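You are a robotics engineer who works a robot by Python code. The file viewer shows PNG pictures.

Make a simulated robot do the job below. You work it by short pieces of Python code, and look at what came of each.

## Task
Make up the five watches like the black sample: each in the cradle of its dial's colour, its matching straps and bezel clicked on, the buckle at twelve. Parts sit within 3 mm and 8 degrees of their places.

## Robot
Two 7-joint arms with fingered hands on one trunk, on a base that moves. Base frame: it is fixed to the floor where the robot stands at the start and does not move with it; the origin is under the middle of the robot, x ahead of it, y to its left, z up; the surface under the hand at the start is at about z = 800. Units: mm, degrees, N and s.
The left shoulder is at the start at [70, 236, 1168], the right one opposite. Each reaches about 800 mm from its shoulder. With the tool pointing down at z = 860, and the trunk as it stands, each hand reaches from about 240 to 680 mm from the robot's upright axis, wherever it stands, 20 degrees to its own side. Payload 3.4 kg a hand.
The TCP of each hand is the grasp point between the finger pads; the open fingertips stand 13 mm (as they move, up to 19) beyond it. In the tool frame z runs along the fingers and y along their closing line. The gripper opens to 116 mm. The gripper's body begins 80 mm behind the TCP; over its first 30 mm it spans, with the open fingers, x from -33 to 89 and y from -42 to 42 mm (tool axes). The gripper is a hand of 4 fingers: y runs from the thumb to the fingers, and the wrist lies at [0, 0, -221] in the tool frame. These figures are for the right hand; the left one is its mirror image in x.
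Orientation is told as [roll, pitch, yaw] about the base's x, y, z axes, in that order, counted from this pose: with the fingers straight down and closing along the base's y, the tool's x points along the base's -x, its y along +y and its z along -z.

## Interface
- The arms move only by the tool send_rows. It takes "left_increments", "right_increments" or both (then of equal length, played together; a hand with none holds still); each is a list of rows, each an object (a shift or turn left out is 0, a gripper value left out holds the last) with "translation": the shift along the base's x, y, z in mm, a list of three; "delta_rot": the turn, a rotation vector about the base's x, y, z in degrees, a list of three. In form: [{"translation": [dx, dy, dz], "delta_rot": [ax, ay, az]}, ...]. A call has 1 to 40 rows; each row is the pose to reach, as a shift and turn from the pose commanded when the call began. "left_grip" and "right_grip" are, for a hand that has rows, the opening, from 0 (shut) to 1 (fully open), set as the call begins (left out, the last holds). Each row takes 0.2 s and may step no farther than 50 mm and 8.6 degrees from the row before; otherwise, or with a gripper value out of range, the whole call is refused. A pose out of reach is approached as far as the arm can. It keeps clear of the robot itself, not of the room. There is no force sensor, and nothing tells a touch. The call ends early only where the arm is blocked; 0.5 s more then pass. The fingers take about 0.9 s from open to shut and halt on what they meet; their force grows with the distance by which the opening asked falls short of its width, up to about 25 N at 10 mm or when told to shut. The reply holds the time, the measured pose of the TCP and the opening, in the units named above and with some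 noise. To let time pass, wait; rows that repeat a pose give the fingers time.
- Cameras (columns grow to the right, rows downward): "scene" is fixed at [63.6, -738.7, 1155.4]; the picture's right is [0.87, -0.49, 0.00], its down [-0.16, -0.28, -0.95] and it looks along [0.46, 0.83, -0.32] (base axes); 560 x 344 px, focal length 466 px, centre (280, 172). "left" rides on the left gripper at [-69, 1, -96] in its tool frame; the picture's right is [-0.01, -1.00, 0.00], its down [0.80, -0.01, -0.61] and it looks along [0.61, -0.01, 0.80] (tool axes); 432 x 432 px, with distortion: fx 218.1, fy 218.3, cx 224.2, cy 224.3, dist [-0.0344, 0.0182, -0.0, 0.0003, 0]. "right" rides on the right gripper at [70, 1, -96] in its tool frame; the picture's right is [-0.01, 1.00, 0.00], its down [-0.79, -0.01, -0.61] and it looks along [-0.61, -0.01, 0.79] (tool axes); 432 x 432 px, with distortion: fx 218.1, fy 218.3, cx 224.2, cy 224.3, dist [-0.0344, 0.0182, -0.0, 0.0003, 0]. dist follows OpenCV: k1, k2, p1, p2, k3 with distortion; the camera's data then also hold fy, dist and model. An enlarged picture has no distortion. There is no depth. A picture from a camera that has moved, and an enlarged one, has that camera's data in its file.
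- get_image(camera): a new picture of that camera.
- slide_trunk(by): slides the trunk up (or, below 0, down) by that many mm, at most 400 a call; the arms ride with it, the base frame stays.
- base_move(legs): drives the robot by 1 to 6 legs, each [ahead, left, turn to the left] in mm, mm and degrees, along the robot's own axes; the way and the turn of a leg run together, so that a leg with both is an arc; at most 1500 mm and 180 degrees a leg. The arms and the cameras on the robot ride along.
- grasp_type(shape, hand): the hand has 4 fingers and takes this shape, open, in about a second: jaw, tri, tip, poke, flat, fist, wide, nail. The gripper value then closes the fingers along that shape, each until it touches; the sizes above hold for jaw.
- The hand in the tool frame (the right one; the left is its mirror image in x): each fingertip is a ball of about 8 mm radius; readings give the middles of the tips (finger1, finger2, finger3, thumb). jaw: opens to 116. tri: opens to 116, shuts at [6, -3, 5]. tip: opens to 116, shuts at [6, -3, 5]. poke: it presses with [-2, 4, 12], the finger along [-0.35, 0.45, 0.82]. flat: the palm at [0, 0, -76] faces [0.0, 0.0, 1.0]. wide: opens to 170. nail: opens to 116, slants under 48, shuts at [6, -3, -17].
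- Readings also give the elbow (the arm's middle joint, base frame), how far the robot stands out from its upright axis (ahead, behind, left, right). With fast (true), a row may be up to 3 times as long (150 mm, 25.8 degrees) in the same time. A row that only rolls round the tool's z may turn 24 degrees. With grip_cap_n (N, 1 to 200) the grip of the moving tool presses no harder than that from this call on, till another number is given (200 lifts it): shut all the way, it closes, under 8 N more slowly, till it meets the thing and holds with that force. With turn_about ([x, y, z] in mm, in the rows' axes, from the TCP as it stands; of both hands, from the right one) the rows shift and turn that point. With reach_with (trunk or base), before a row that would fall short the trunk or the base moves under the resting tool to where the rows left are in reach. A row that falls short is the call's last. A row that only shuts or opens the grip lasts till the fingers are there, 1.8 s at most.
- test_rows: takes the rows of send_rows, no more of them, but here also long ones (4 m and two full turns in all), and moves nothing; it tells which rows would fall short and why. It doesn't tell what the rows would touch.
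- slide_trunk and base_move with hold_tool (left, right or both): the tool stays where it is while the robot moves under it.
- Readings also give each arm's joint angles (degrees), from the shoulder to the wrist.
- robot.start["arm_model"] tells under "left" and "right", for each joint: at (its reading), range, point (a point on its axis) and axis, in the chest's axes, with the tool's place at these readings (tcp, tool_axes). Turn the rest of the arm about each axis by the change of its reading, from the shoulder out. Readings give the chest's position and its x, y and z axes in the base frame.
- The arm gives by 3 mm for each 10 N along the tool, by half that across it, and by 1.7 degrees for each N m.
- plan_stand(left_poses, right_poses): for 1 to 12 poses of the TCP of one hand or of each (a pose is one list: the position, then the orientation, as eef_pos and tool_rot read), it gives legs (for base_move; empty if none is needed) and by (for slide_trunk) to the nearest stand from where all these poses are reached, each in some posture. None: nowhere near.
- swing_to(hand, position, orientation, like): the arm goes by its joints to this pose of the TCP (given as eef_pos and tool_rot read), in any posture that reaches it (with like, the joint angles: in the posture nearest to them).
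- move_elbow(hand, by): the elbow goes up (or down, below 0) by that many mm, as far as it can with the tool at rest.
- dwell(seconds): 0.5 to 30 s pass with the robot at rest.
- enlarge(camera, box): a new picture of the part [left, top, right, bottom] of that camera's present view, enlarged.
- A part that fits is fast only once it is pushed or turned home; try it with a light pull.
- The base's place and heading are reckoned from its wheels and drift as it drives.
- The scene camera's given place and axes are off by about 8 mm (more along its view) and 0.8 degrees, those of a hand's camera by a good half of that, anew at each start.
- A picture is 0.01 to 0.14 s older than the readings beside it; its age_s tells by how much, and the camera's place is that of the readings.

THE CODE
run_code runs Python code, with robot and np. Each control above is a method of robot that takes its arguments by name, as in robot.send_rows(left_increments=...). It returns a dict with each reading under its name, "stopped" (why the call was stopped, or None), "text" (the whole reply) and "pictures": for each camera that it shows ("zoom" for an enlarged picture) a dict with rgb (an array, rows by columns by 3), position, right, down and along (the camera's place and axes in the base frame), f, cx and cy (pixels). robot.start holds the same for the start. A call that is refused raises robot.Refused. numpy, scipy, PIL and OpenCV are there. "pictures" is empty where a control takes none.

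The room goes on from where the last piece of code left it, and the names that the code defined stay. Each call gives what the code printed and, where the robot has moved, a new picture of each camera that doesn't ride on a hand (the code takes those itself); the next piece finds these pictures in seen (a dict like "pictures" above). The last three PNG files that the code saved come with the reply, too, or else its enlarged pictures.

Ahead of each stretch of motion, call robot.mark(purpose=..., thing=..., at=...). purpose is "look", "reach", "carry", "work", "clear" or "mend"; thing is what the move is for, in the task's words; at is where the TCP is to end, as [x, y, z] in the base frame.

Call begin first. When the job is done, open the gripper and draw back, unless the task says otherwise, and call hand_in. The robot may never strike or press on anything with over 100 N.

Request:
begin()

```text
The code runs in /workdir/runs/start0.
t: 0.0
left_eef_pos: [513.9, 187.1, 1061.8]
left_tool_rot: [0.0, 0.2, 0.0]
left_width: 116.0
left_shape: jaw
left_fingertips: [[-19.1, 65.8, 5.0], [19.3, 66.6, 5.4], [19.1, -65.7, 5.2], [-19.0, -65.8, 5.0]]
left_joint angles: [85.3, 36.4, -62.6, 87.5, -95.4, 114.2, -41.0]
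left_elbow: [305.0, 378.9, 1164.4]
right_eef_pos: [514.7, -160.1, 1104.1]
right_tool_rot: [0.0, 0.1, 0.1]
right_width: 116.0
right_shape: jaw
right_fingertips: [[19.7, 66.2, 4.9], [-18.7, 65.8, 4.6], [-19.3, -66.6, 4.9], [19.6, -66.8, 4.8]]
right_joint angles: [97.2, 32.1, -71.5, 81.4, -87.1, 112.9, 140.9]
right_elbow: [314.0, -359.9, 1208.0]
trunk travel left (down, up): [-675.0, 265.0]
robot x, y, heading: [-1.6, -0.4, 0.0]
stands out: [609.0, 263.0, 454.0, 432.0]
chest position: [3.5, 0.2, 1167.4]
chest axes: [[1.0, 0.0, -0.0033], [0.0, 1.0, -0.0001], [0.0033, 0.0001, 1.0]]
at 0 s; pictures: scene
```

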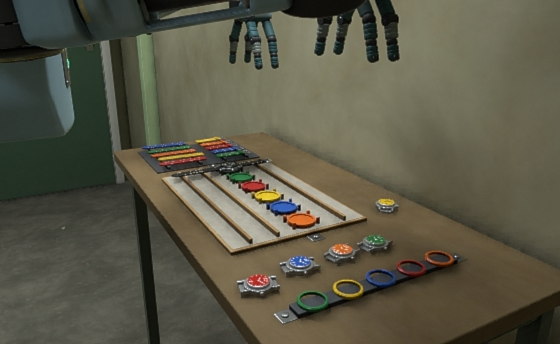

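```python
from PIL import Image
import json
print({k:(v if k not in('pictures','arm_model','text') else None) for k,v in robot.start.items()})
print(robot.start['arm_model'])
def save(p,name,scale=1):
    im=Image.fromarray(np.asarray(p['rgb']).astype(np.uint8))
    if scale!=1: im=im.resize((int(im.width*scale),int(im.height*scale)),Image.LANCZOS)
    im.save(name)
L=robot.get_image(camera='left'); R=robot.get_image(camera='right')
print(L['text'])
for k,v in L['pictures']['left'].items():
    if k!='rgb': print(k,v)
save(L['pictures']['left'],'l.png',2); save(R['pictures']['right'],'r.png',2)
Z=robot.enlarge(camera='scene',box=[120,120,480,340])
for k,v in Z['pictures']['zoom'].items():
    print(k,v if k!='rgb' else v.shape)
save(Z['pictures']['zoom'],'z.png')
```

```text
{'stopped': None, 'text': None, 't': 0.0, 'left_eef_pos': [513.9, 187.1, 1061.8], 'left_tool_rot': [0.0, 0.2, 0.0], 'left_width': 116.0, 'left_shape': 'jaw', 'left_fingertips': [[-19.1, 65.8, 5.0], [19.3, 66.6, 5.4], [19.1, -65.7, 5.2], [-19.0, -65.8, 5.0]], 'left_joint angles': [85.3, 36.4, -62.6, 87.5, -95.4, 114.2, -41.0], 'left_elbow': [305.0, 378.9, 1164.4], 'right_eef_pos': [514.7, -160.1, 1104.1], 'right_tool_rot': [0.0, 0.1, 0.1], 'right_width': 116.0, 'right_shape': 'jaw', 'right_fingertips': [[19.7, 66.2, 4.9], [-18.7, 65.8, 4.6], [-19.3, -66.6, 4.9], [19.6, -66.8, 4.8]], 'right_joint angles': [97.2, 32.1, -71.5, 81.4, -87.1, 112.9, 140.9], 'right_elbow': [314.0, -359.9, 1208.0], 'trunk travel left (down, up)': [-675.0, 265.0], 'robot x, y, heading': [-1.6, -0.4, 0.0], 'stands out': [609.0, 263.0, 454.0, 432.0], 'chest position': [3.5, 0.2, 1167.4], 'chest axes': [[1.0, 0.0, -0.0033], [0.0, 1.0, -0.0001], [0.0033, 0.0001, 1.0]], 'pictures': None, 'arm_model': None}
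{'left': {'at': [85.32, 36.44, -62.63, 87.5, -95.39, 114.24, -41.04], 'range': [[-66.0, 170.0], [-23.0, 147.0], [-147.0, 147.0], [2.0, 144.0], [-164.0, 164.0], [-115.0, 115.0], [-172.0, 172.0]], 'point': [[66.1, 169.1, 0.3], [66.1, 236.0, 0.3], [131.9, 284.7, -4.8], [301.5, 378.0, -4.9], [381.7, 329.1, 33.0], [504.8, 187.1, 118.4], [505.1, 187.1, 63.4]], 'axis': [[0.0, -1.0, -0.0001], [0.0782, -0.0001, 0.9969], [-0.802, -0.5941, 0.0629], [0.2028, -0.3697, -0.9067], [-0.5964, 0.6878, -0.4138], [0.7542, 0.6566, 0.0045], [-0.0057, -0.0003, 1.0]], 'slides': [False, False, False, False, False, False, False], 'tcp': [506.1, 187.2, -103.0], 'tool_axes': [[-1.0, -0.0001, -0.0057], [-0.0001, 1.0, 0.0003], [0.0057, 0.0003, -1.0]]}, 'right': {'at': [97.18, 32.07, -71.45, 81.37, -87.12, 112.89, 140.88], 'range': [[-66.0, 170.0], [-23.0, 147.0], [-147.0, 147.0], [2.0, 144.0], [-164.0, 164.0], [-115.0, 115.0], [-172.0, 172.0]], 'point': [[66.1, -169.3, 0.3], [66.1, -236.2, 0.3], [135.0, -279.8, 9.2], [309.1, -358.4, 40.9], [387.2, -307.5, 80.5], [506.7, -160.1, 161.4], [507.1, -160.1, 106.4]], 'axis': [[0.0, -1.0, -0.0001], [0.1284, 0.0001, -0.9917], [0.8404, -0.531, 0.1087], [-0.2892, -0.2697, 0.9185], [0.5793, 0.7145, 0.3922], [-0.7756, 0.6312, -0.0042], [0.0056, 0.0001, -1.0]], 'slides': [False, False, False, False, False, False, False], 'tcp': [508.0, -160.0, -60.0], 'tool_axes': [[-1.0, 0.0003, -0.0056], [0.0003, 1.0, 0.0001], [0.0056, 0.0001, -1.0]]}}
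taken
position [ 582.9  188.3 1157.8]
right [ 0.0085 -1.     -0.0013]
down [-0.7944 -0.0076  0.6074]
along [-0.6074 -0.0041 -0.7944]
f 218.1
cx 224.2
cy 224.3
fy 218.3
dist [-0.0344  0.0182 -0.      0.0003  0.    ]
model radial
age_s 0.122
position [  63.6 -738.7 1155.4]
right [ 0.8727 -0.4882  0.    ]
down [-0.1553 -0.2777 -0.948 ]
along [ 0.4628  0.8274 -0.3182]
f 724.2
cx 248.9
cy 81.8
age_s 0.129
rgb (344, 560, 3)
at 0 s; pictures: l.png, r.png, z.png
```

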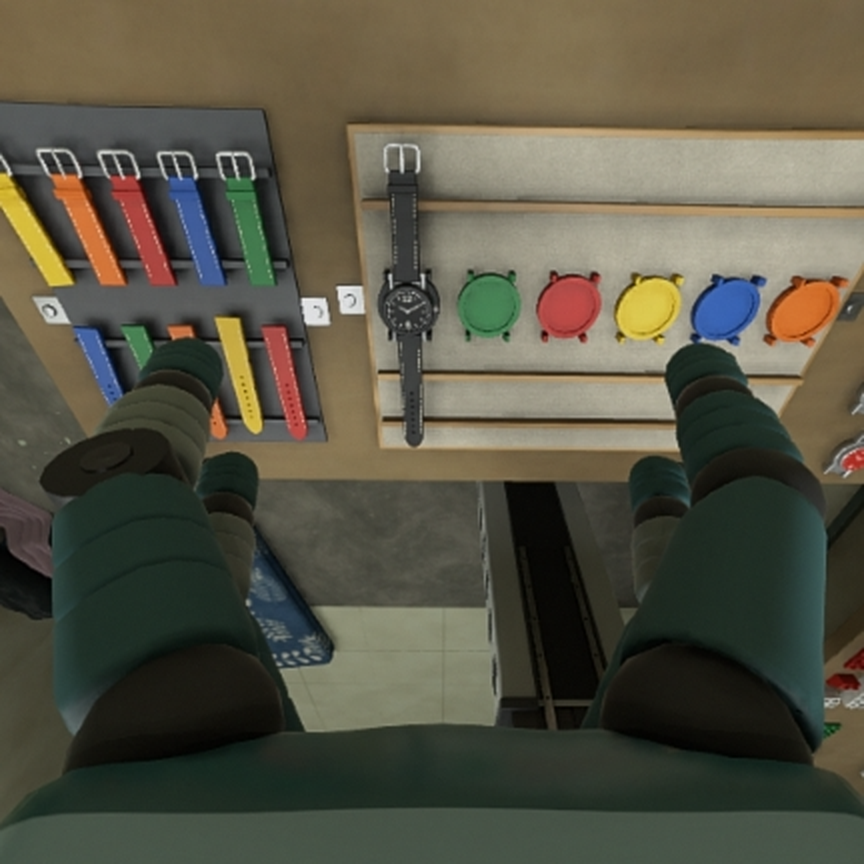

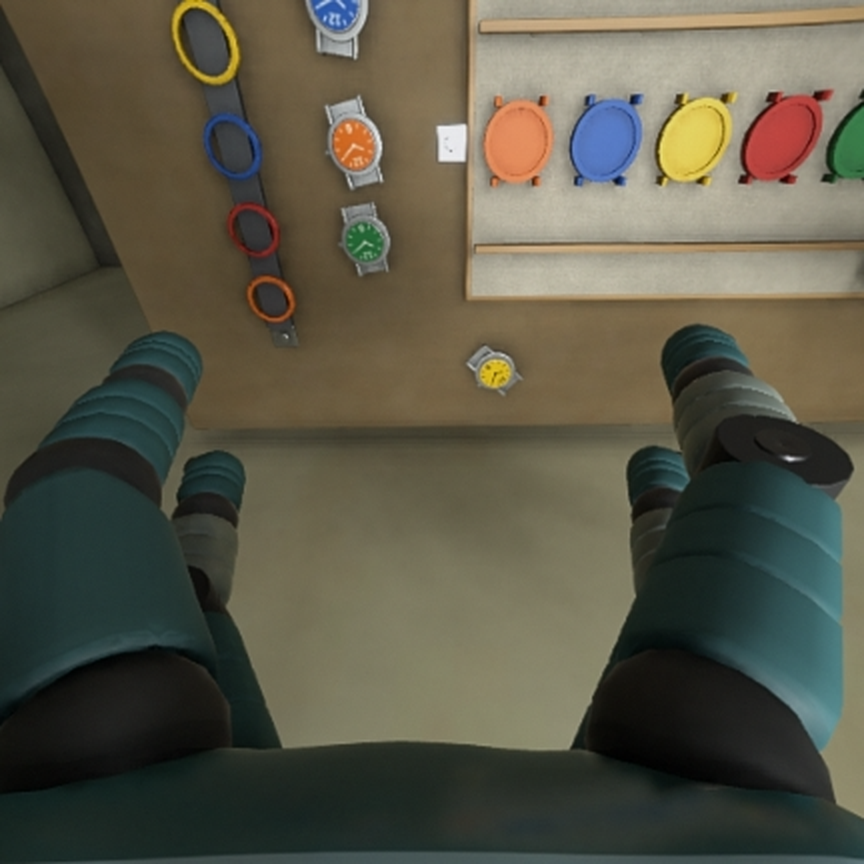

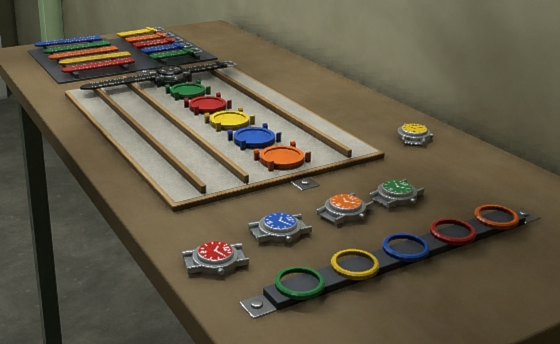

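```python
def zoom(cam,box,name=None,scale=2):
    Z=robot.enlarge(camera=cam,box=list(box))['pictures']['zoom']
    if name: save(Z,name,scale)
    return Z
z1=zoom('left',[160,60,290,230],'a.png')
z2=zoom('left',[0,50,180,230],'b.png')
z3=zoom('left',[175,120,275,190],'c.png')
print(z1['rgb'].shape, {k:v for k,v in z1.items() if k!='rgb'})
```

```text
(432, 432, 3) {'position': array([ 582.9,  188.3, 1157.8]), 'right': array([ 0.0085, -1.    , -0.0013]), 'down': array([-0.7944, -0.0076,  0.6074]), 'along': array([-0.6074, -0.0041, -0.7944]), 'f': 546.5, 'cx': 214.1, 'cy': 417.5, 'age_s': 0.122}
at 0 s; pictures: a.png, b.png, c.png
```

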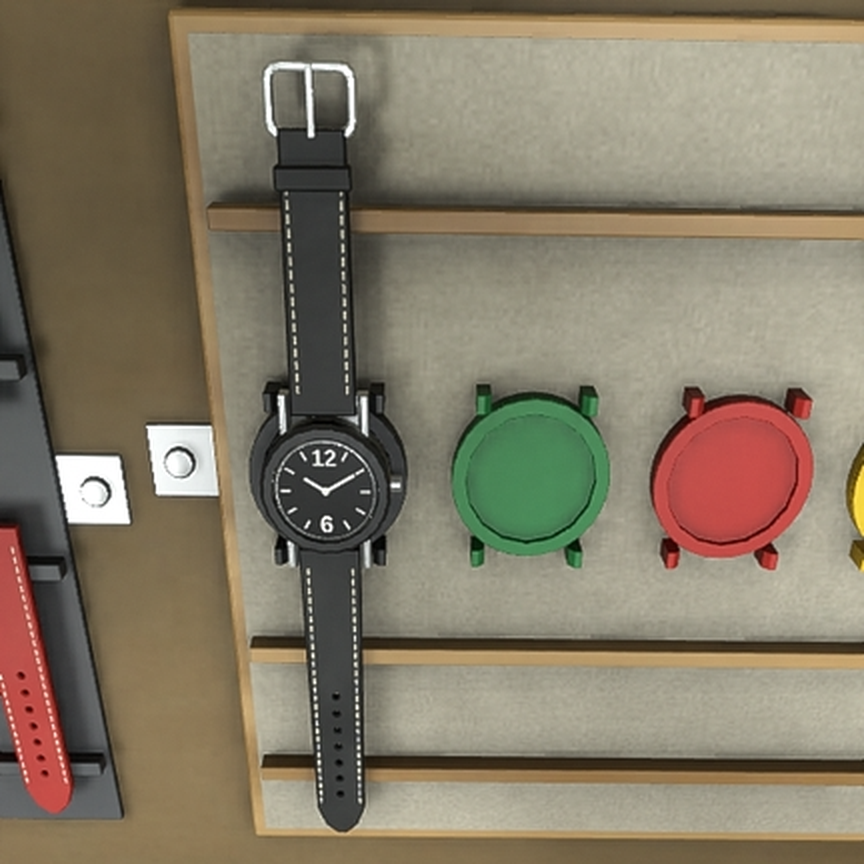

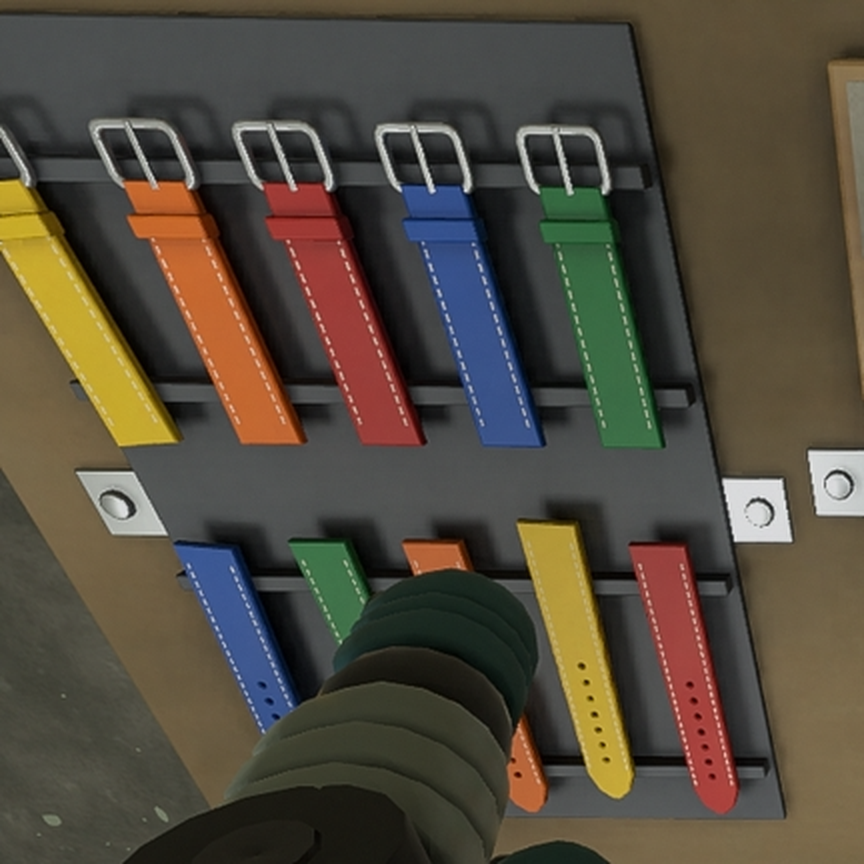

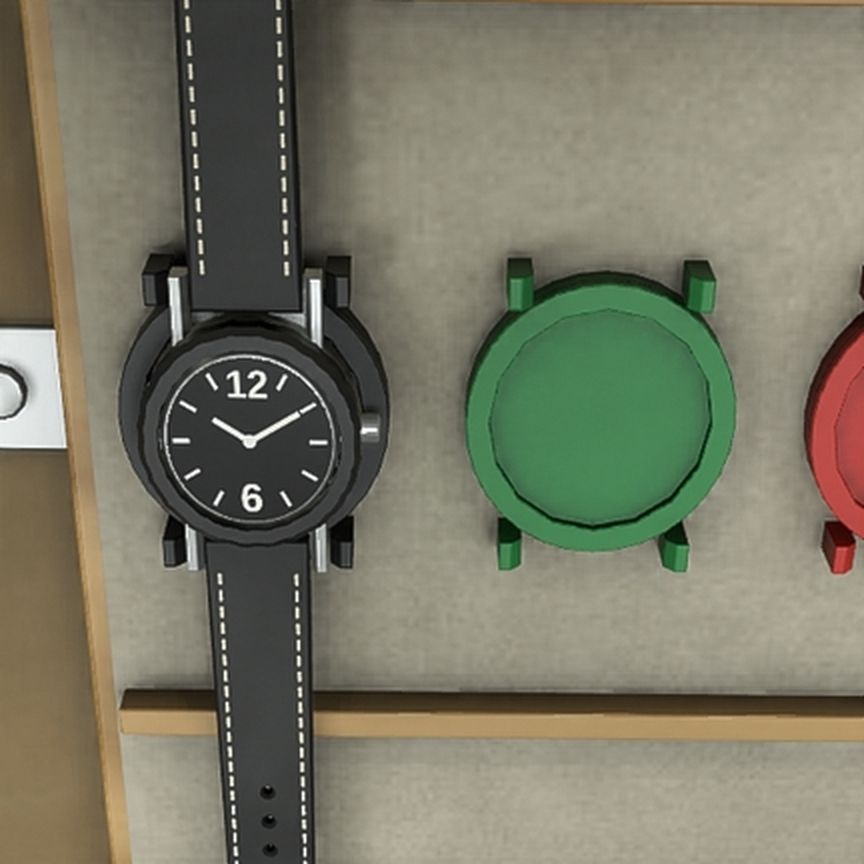

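```python
z4=zoom('right',[130,0,230,150],'a.png')
z5=zoom('right',[210,150,282,222],'b.png')
z6=zoom('scene',[225,225,375,320],'c.png')
```

```text
at 0 s; pictures: a.png, b.png, c.png
```

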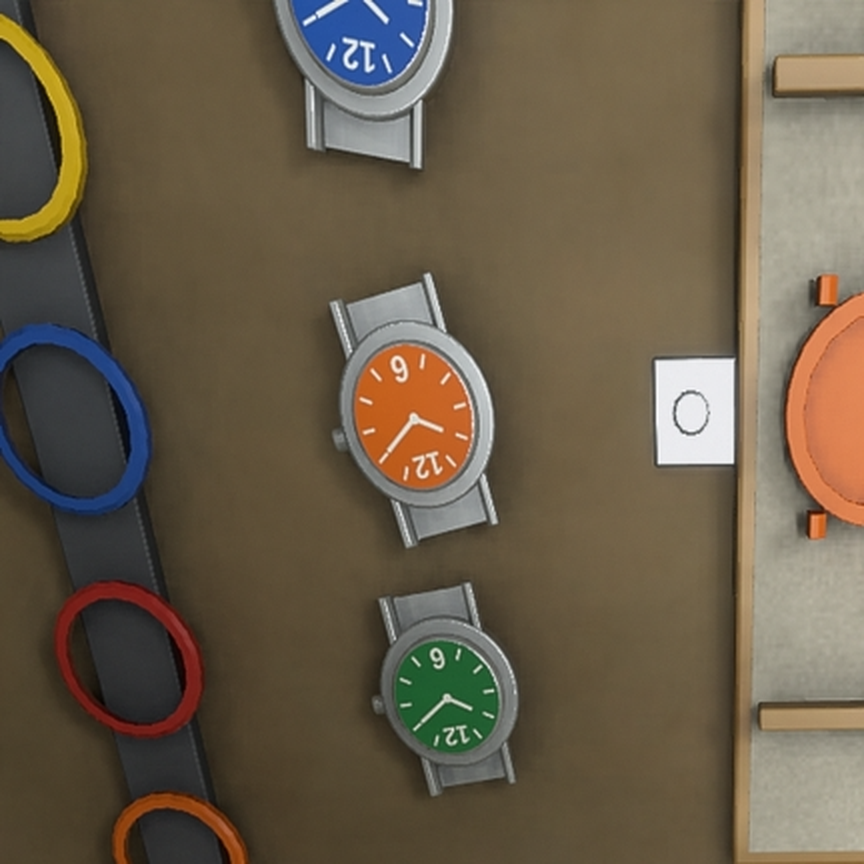

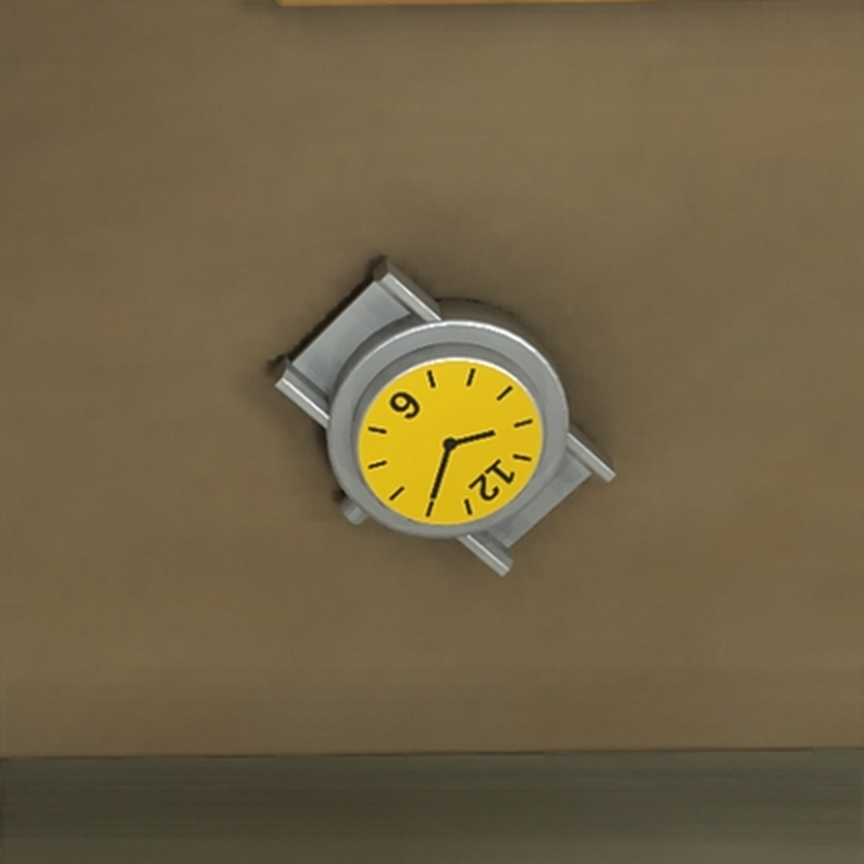

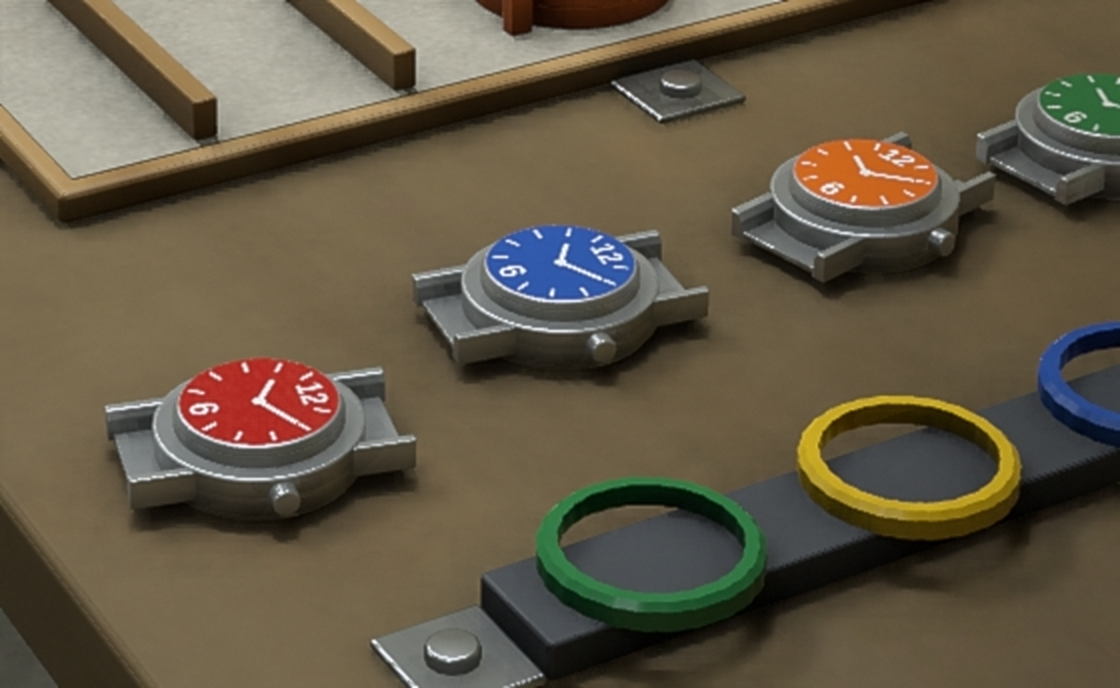

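```python
z7=zoom('scene',[160,145,280,205],'a.png')
z8=zoom('scene',[135,125,255,185],'b.png')
z9=zoom('scene',[225,180,345,250],'c.png')
```

```text
at 0 s; pictures: a.png, b.png, c.png
```

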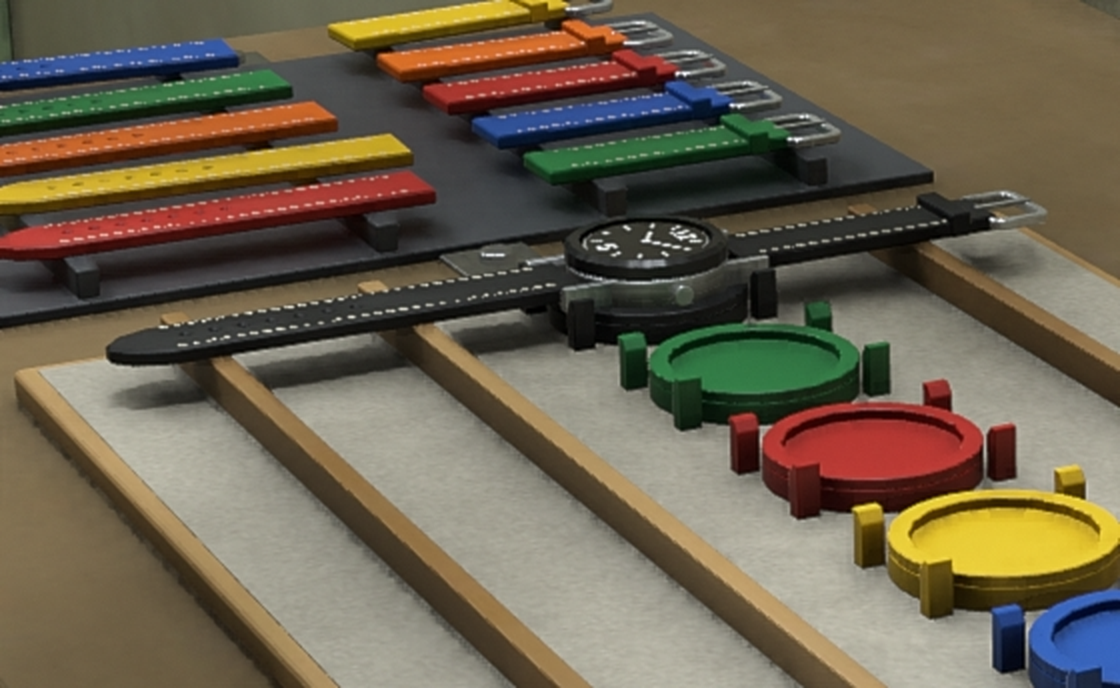

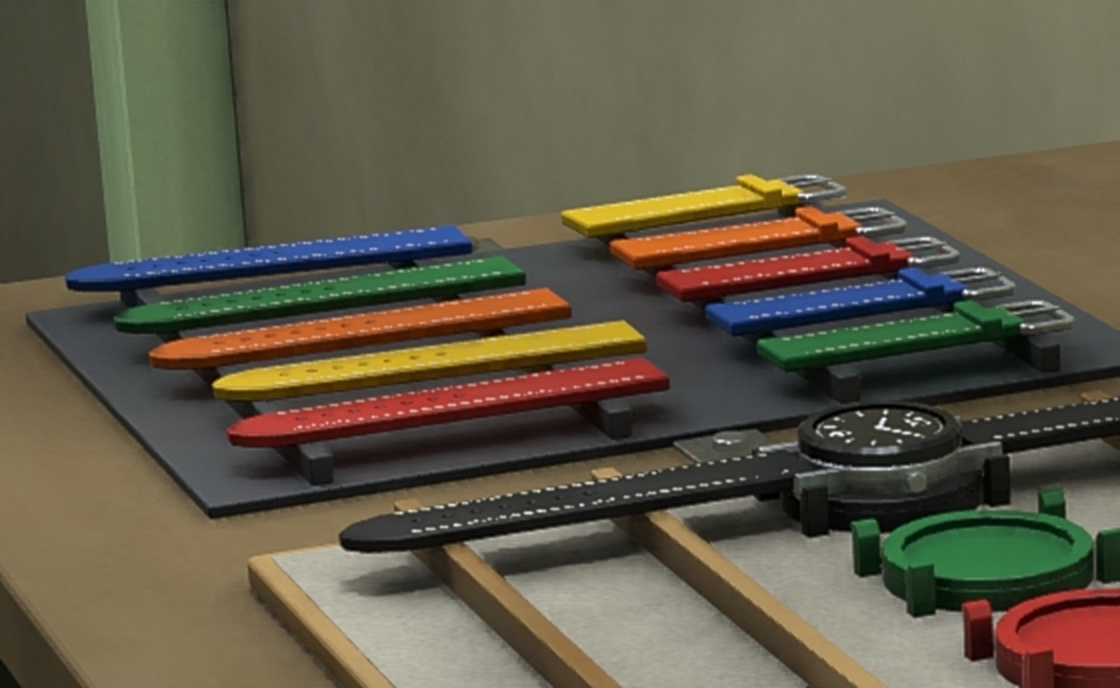

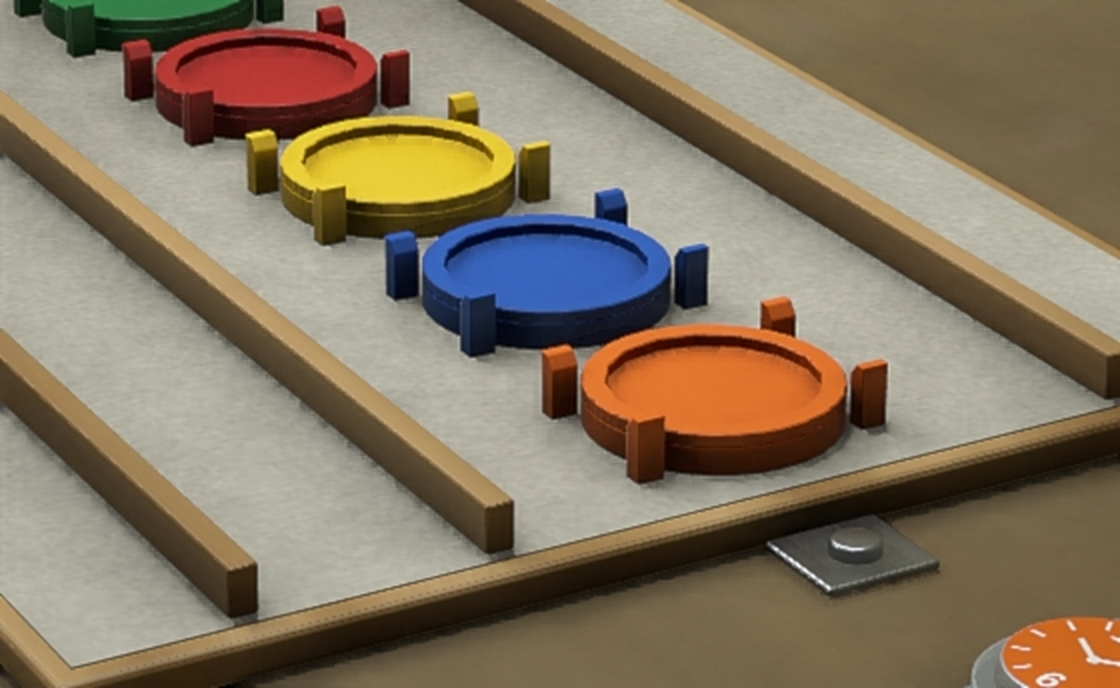

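```python
import cv2
from scipy.spatial.transform import Rotation as Rot
from scipy.optimize import least_squares
np.set_printoptions(precision=2,suppress=True,linewidth=160)
def camR(p): return np.array([p['right'],p['down'],p['along']],float)
def proj(p,X):
    X=np.asarray(X,float); c=(X-np.asarray(p['position']))@camR(p).T
    x=c[...,0]/c[...,2]; y=c[...,1]/c[...,2]
    if 'dist' in p and p['dist'] is not None:
        k1,k2,p1,p2,k3=p['dist']; r2=x*x+y*y; s=1+k1*r2+k2*r2*r2+k3*r2**3
        x,y=x*s+2*p1*x*y+p2*(r2+2*x*x), y*s+p1*(r2+2*y*y)+2*p2*x*y
    return np.stack([p['f']*x+p['cx'],p.get('fy',p['f'])*y+p['cy']],-1)
def ray(p,uv):
    u,v=uv; x=(u-p['cx'])/p['f']; y=(v-p['cy'])/p.get('fy',p['f'])
    if 'dist' in p and p['dist'] is not None:
        x,y=cv2.undistortPoints(np.array([[[x,y]]],float),np.eye(3),np.array(p['dist'],float))[0,0]
    d=np.array([x,y,1.])@camR(p); return d/np.linalg.norm(d)
def hit(p,uv,z):
    d=ray(p,uv); o=np.asarray(p['position'],float); return o+d*(z-o[2])/d[2]
def tri(obs):
    A=np.zeros((3,3));b=np.zeros(3)
    for p,uv in obs:
        d=ray(p,uv);M=np.eye(3)-np.outer(d,d);A+=M;b+=M@np.asarray(p['position'])
    X=np.linalg.solve(A,b)
    return X,[np.linalg.norm(np.cross(ray(p,uv),X-p['position'])) for p,uv in obs]
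def ortho(ps,xr,yr,z,s):
    # up=+x, right=-y
    xs=xr[1]-(np.arange(int((xr[1]-xr[0])*s))+.5)/s; ys=yr[1]-(np.arange(int((yr[1]-yr[0])*s))+.5)/s
    Y,X=np.meshgrid(ys,xs); P=np.stack([X,Y,np.full_like(X,z)],-1)
    out=np.zeros(X.shape+(3,),np.uint8)
    for p in ps:
        uv=proj(p,P).astype(np.float32); h,w=p['rgb'].shape[:2]
        m=(uv[...,0]>=1)&(uv[...,0]<w-2)&(uv[...,1]>=1)&(uv[...,1]<h-2)
        im=cv2.remap(np.ascontiguousarray(p['rgb']),uv[...,0],uv[...,1],cv2.INTER_CUBIC)
        out[m]=im[m]
    return out
def grid(im,xr,yr,s,step=20,col=(0,255,255)):
    im=im.copy(); ov=im.copy()
    for x in np.arange(np.ceil(xr[0]/step)*step,xr[1],step):
        v=int(round((xr[1]-x)*s-.5)); cv2.line(ov,(0,v),(im.shape[1],v),col,1)
    for y in np.arange(np.ceil(yr[0]/step)*step,yr[1],step):
        u=int(round((yr[1]-y)*s-.5)); cv2.line(ov,(u,0),(u,im.shape[0]),col,1)
    im=cv2.addWeighted(ov,.35,im,.65,0)
    for x in np.arange(np.ceil(xr[0]/step)*step,xr[1],step):
        v=int((xr[1]-x)*s); cv2.putText(im,'%d'%x,(2,v-2),0,.4,(255,255,255),1,cv2.LINE_AA)
    for y in np.arange(np.ceil(yr[0]/step)*step,yr[1],step):
        u=int((yr[1]-y)*s); cv2.putText(im,'%d'%y,(u+2,12),0,.4,(255,255,255),1,cv2.LINE_AA)
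    return im
def tiles(cam,x0,y0,x1,y1,sz=108,ov=12):
    ps=[]
    nx=int(np.ceil((x1-x0-ov)/(sz-ov))); ny=int(np.ceil((y1-y0-ov)/(sz-ov)))
    for v in np.linspace(y0,y1-sz,max(ny,1)):
        for u in np.linspace(x0,x1-sz,max(nx,1)):
            ps.append(zoom(cam,[int(u),int(v),int(u)+sz,int(v)+sz]))
    return ps
L0=L['pictures']['left'];R0=R['pictures']['right'];S0=robot.get_image(camera='scene')['pictures']['scene']
TL=tiles('left',0,40,432,250); TR=tiles('right',60,0,432,220); TS=tiles('scene',120,125,480,340,sz=90)
xr=(280,700);yr=(-380,480)
for n,ps in (('a',[L0]+TL),('b',[R0]+TR),('c',[S0]+TS)):
    Image.fromarray(grid(ortho(ps,xr,yr,810,1.8),xr,yr,1.8,50)).save(n+'.png')
```

```text
at 0 s; pictures: a.png, b.png, c.png
```

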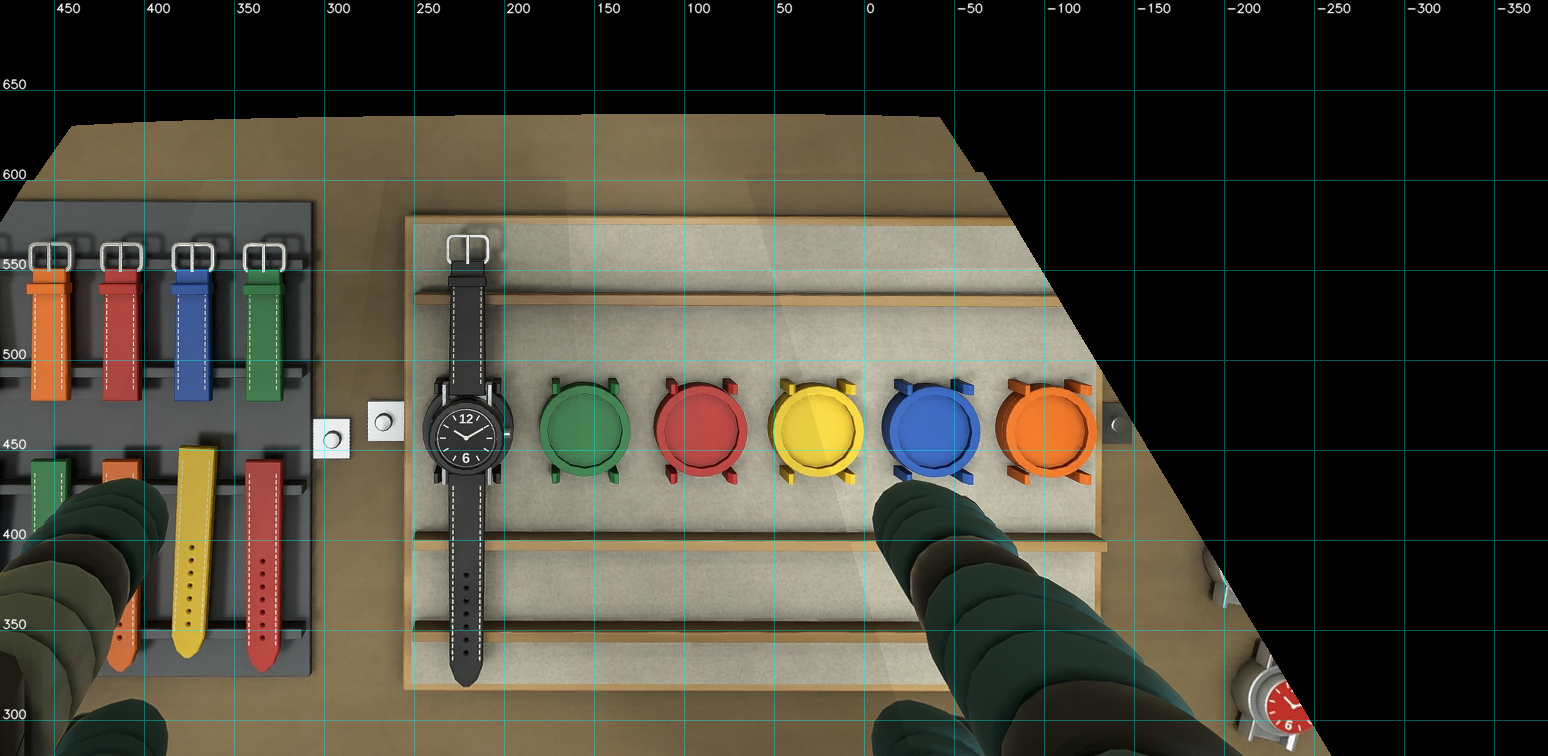

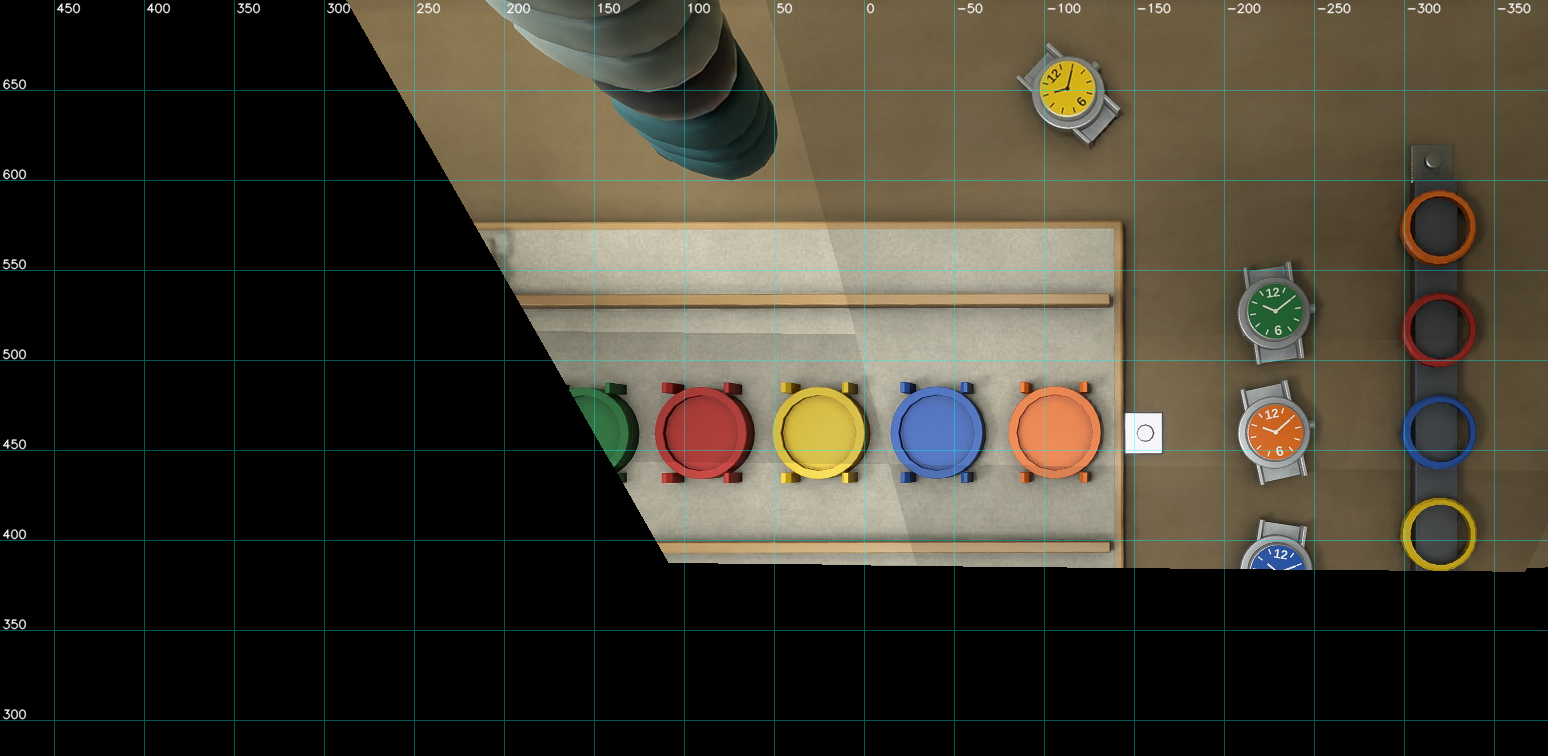

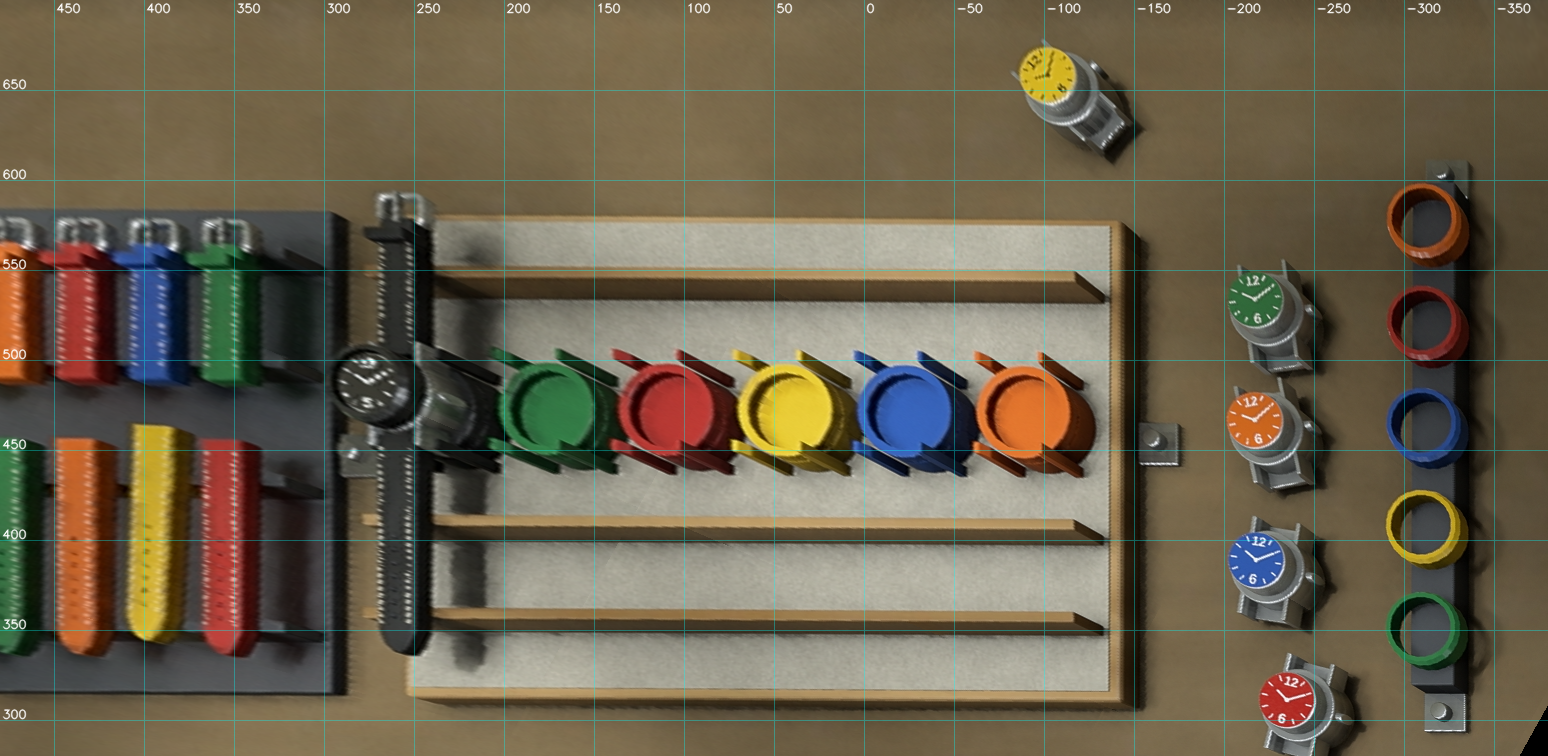

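```python
base={'left':L0,'right':R0,'scene':S0}
def zoom_at(cam,X,mag=6,name=None,scale=2,p=None):
    p=p or robot.get_image(camera=cam)['pictures'][cam]
    u,v=proj(p,X); h,w=p['rgb'].shape[:2]; bw,bh=w/mag,h/mag
    u0=min(max(u-bw/2,0),w-bw); v0=min(max(v-bh/2,0),h-bh)
    return zoom(cam,[int(round(u0)),int(round(v0)),int(round(u0+bw)),int(round(v0+bh))],name,scale)
za=zoom_at('scene',[330,-265,808],6,'a.png',2.6)
zb=zoom_at('scene',[460,200,822],6,'b.png',2.6)
zc=zoom_at('right',[460,-228,812],6,'c.png',2.4)
for z in (za,zb,zc): print({k:v for k,v in z.items() if k!='rgb'},z['rgb'].shape)
```

```text
{'position': array([  63.6, -738.7, 1155.4]), 'right': array([ 0.87, -0.49,  0.  ]), 'down': array([-0.16, -0.28, -0.95]), 'along': array([ 0.46,  0.83, -0.32]), 'f': 2773.6, 'cx': 274.0, 'cy': -522.0, 'age_s': 0.129} (344, 560, 3)
{'position': array([  63.6, -738.7, 1155.4]), 'right': array([ 0.87, -0.49,  0.  ]), 'down': array([-0.16, -0.28, -0.95]), 'along': array([ 0.46,  0.83, -0.32]), 'f': 2773.6, 'cx': 571.9, 'cy': 186.9, 'age_s': 0.129} (344, 560, 3)
{'position': array([ 445.9, -158.1, 1202.6]), 'right': array([0.01, 1.  , 0.  ]), 'down': array([ 0.8 , -0.01,  0.61]), 'along': array([ 0.61, -0.01, -0.8 ]), 'f': 1272.5, 'cx': 495.9, 'cy': 1109.7, 'age_s': 0.122} (432, 432, 3)
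at 0 s; pictures: a.png, b.png, c.png
```

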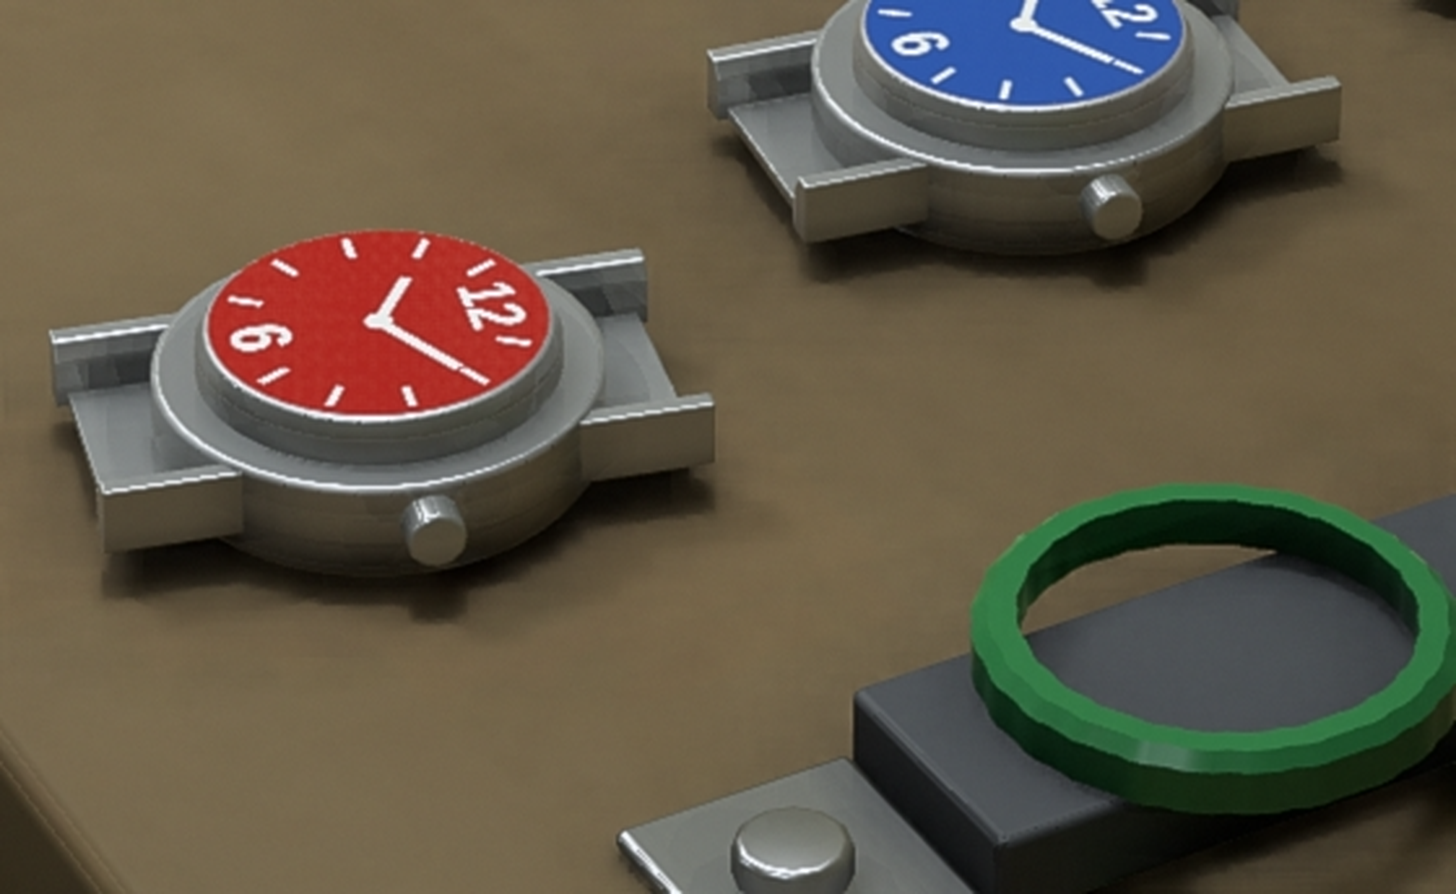

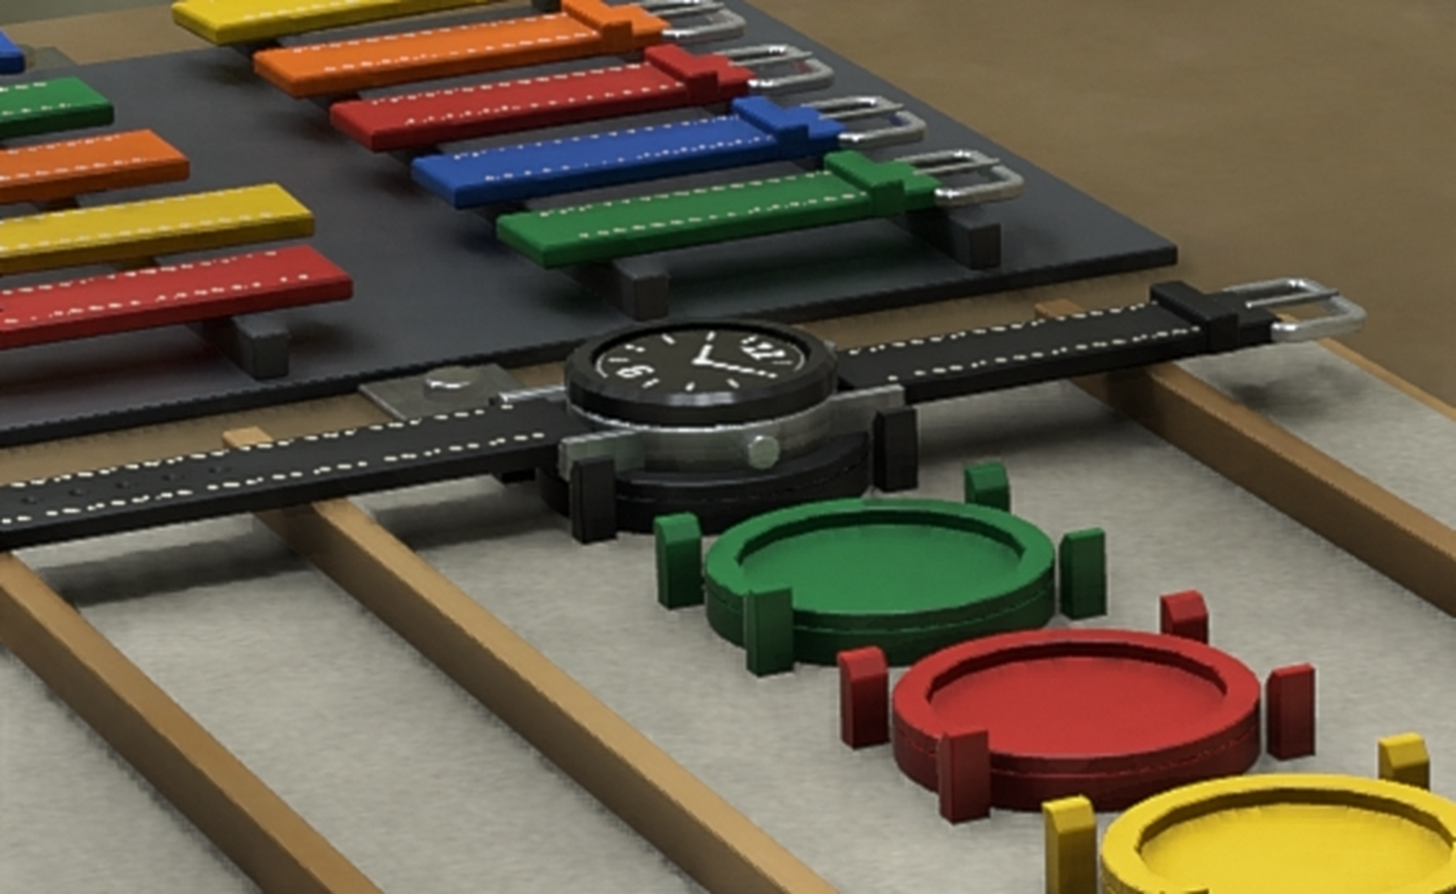

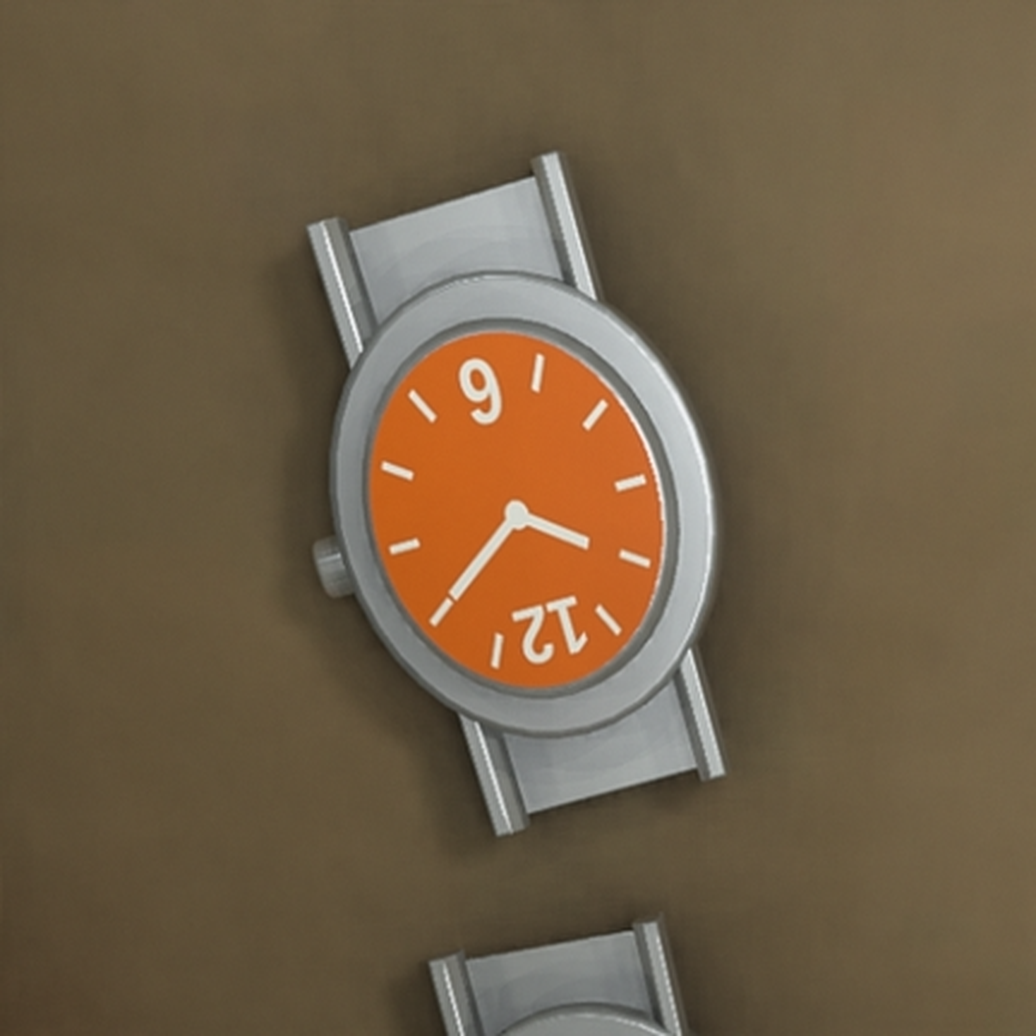

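```python
for i in range(3):
    for c in ('left','right'):
        r=robot.get_image(camera=c); p=r['pictures'][c]
        print(c,[k for k in r.keys()] if i==0 else '',p['position'],np.round(p['right'],4).tolist(),np.round(p['along'],4).tolist())
def T(hand,targets,rot=None):
    p0=np.array(robot.start[hand+'_eef_pos'])
    rows=[{'translation':(np.array(t)-p0).tolist(),'delta_rot':rot or [0,0,0]} for t in targets]
    r=robot.test_rows(**{hand+'_increments':rows}); print(r['text'])
T('left',[[520,335,900],[520,335,820],[520,495,820],[390,495,820],[390,335,820],[520,155,830],[520,-105,830],[400,-105,830],[400,155,830]])
T('right',[[528,-228,900],[528,-228,812],[312,-240,812],[350,-320,812],[575,-320,812],[460,-105,830],[460,155,830],[650,-113,812]])
```

```text
left ['stopped', 'text', 'taken', 'pictures'] [ 582.9  188.3 1157.8] [0.0085, -1.0, -0.0013] [-0.6074, -0.0041, -0.7944]
right ['stopped', 'text', 'taken', 'pictures'] [ 445.9 -158.1 1202.6] [0.0099, 1.0, 0.0012] [0.6056, -0.005, -0.7957]
left  [ 582.9  188.3 1157.8] [0.0085, -1.0, -0.0013] [-0.6074, -0.0041, -0.7944]
right  [ 445.9 -158.1 1202.6] [0.0099, 1.0, 0.0012] [0.6056, -0.005, -0.7957]
left  [ 582.9  188.3 1157.8] [0.0085, -1.0, -0.0013] [-0.6074, -0.0041, -0.7944]
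right  [ 445.9 -158.1 1202.6] [0.0099, 1.0, 0.0012] [0.6056, -0.005, -0.7957]
every row is in reach
left fingertips at the last pose, as now bent (base frame): [[417.0, 221.0, 826.0], [379.0, 221.0, 826.0], [379.0, 89.0, 825.0], [417.0, 89.0, 825.0]]
right hand would fall short: row 7, 8 (row 7: the arm would meet the other arm; short by 68.0 mm and 0.0 degrees; no clear posture reaches the last pose from here; it does with the base 100.0 mm ahead and 0.0 to the left; it does with the tool turned by [21.0, -21.0, 0.0] degrees about the base axes; with reach_with the robot looks for a place from which the rows are in reach)
right fingertips at the last pose, as now bent (base frame): [[630.0, -47.0, 808.0], [668.0, -47.0, 808.0], [668.0, -179.0, 808.0], [630.0, -179.0, 808.0]]
at 0 s; pictures: scene
```

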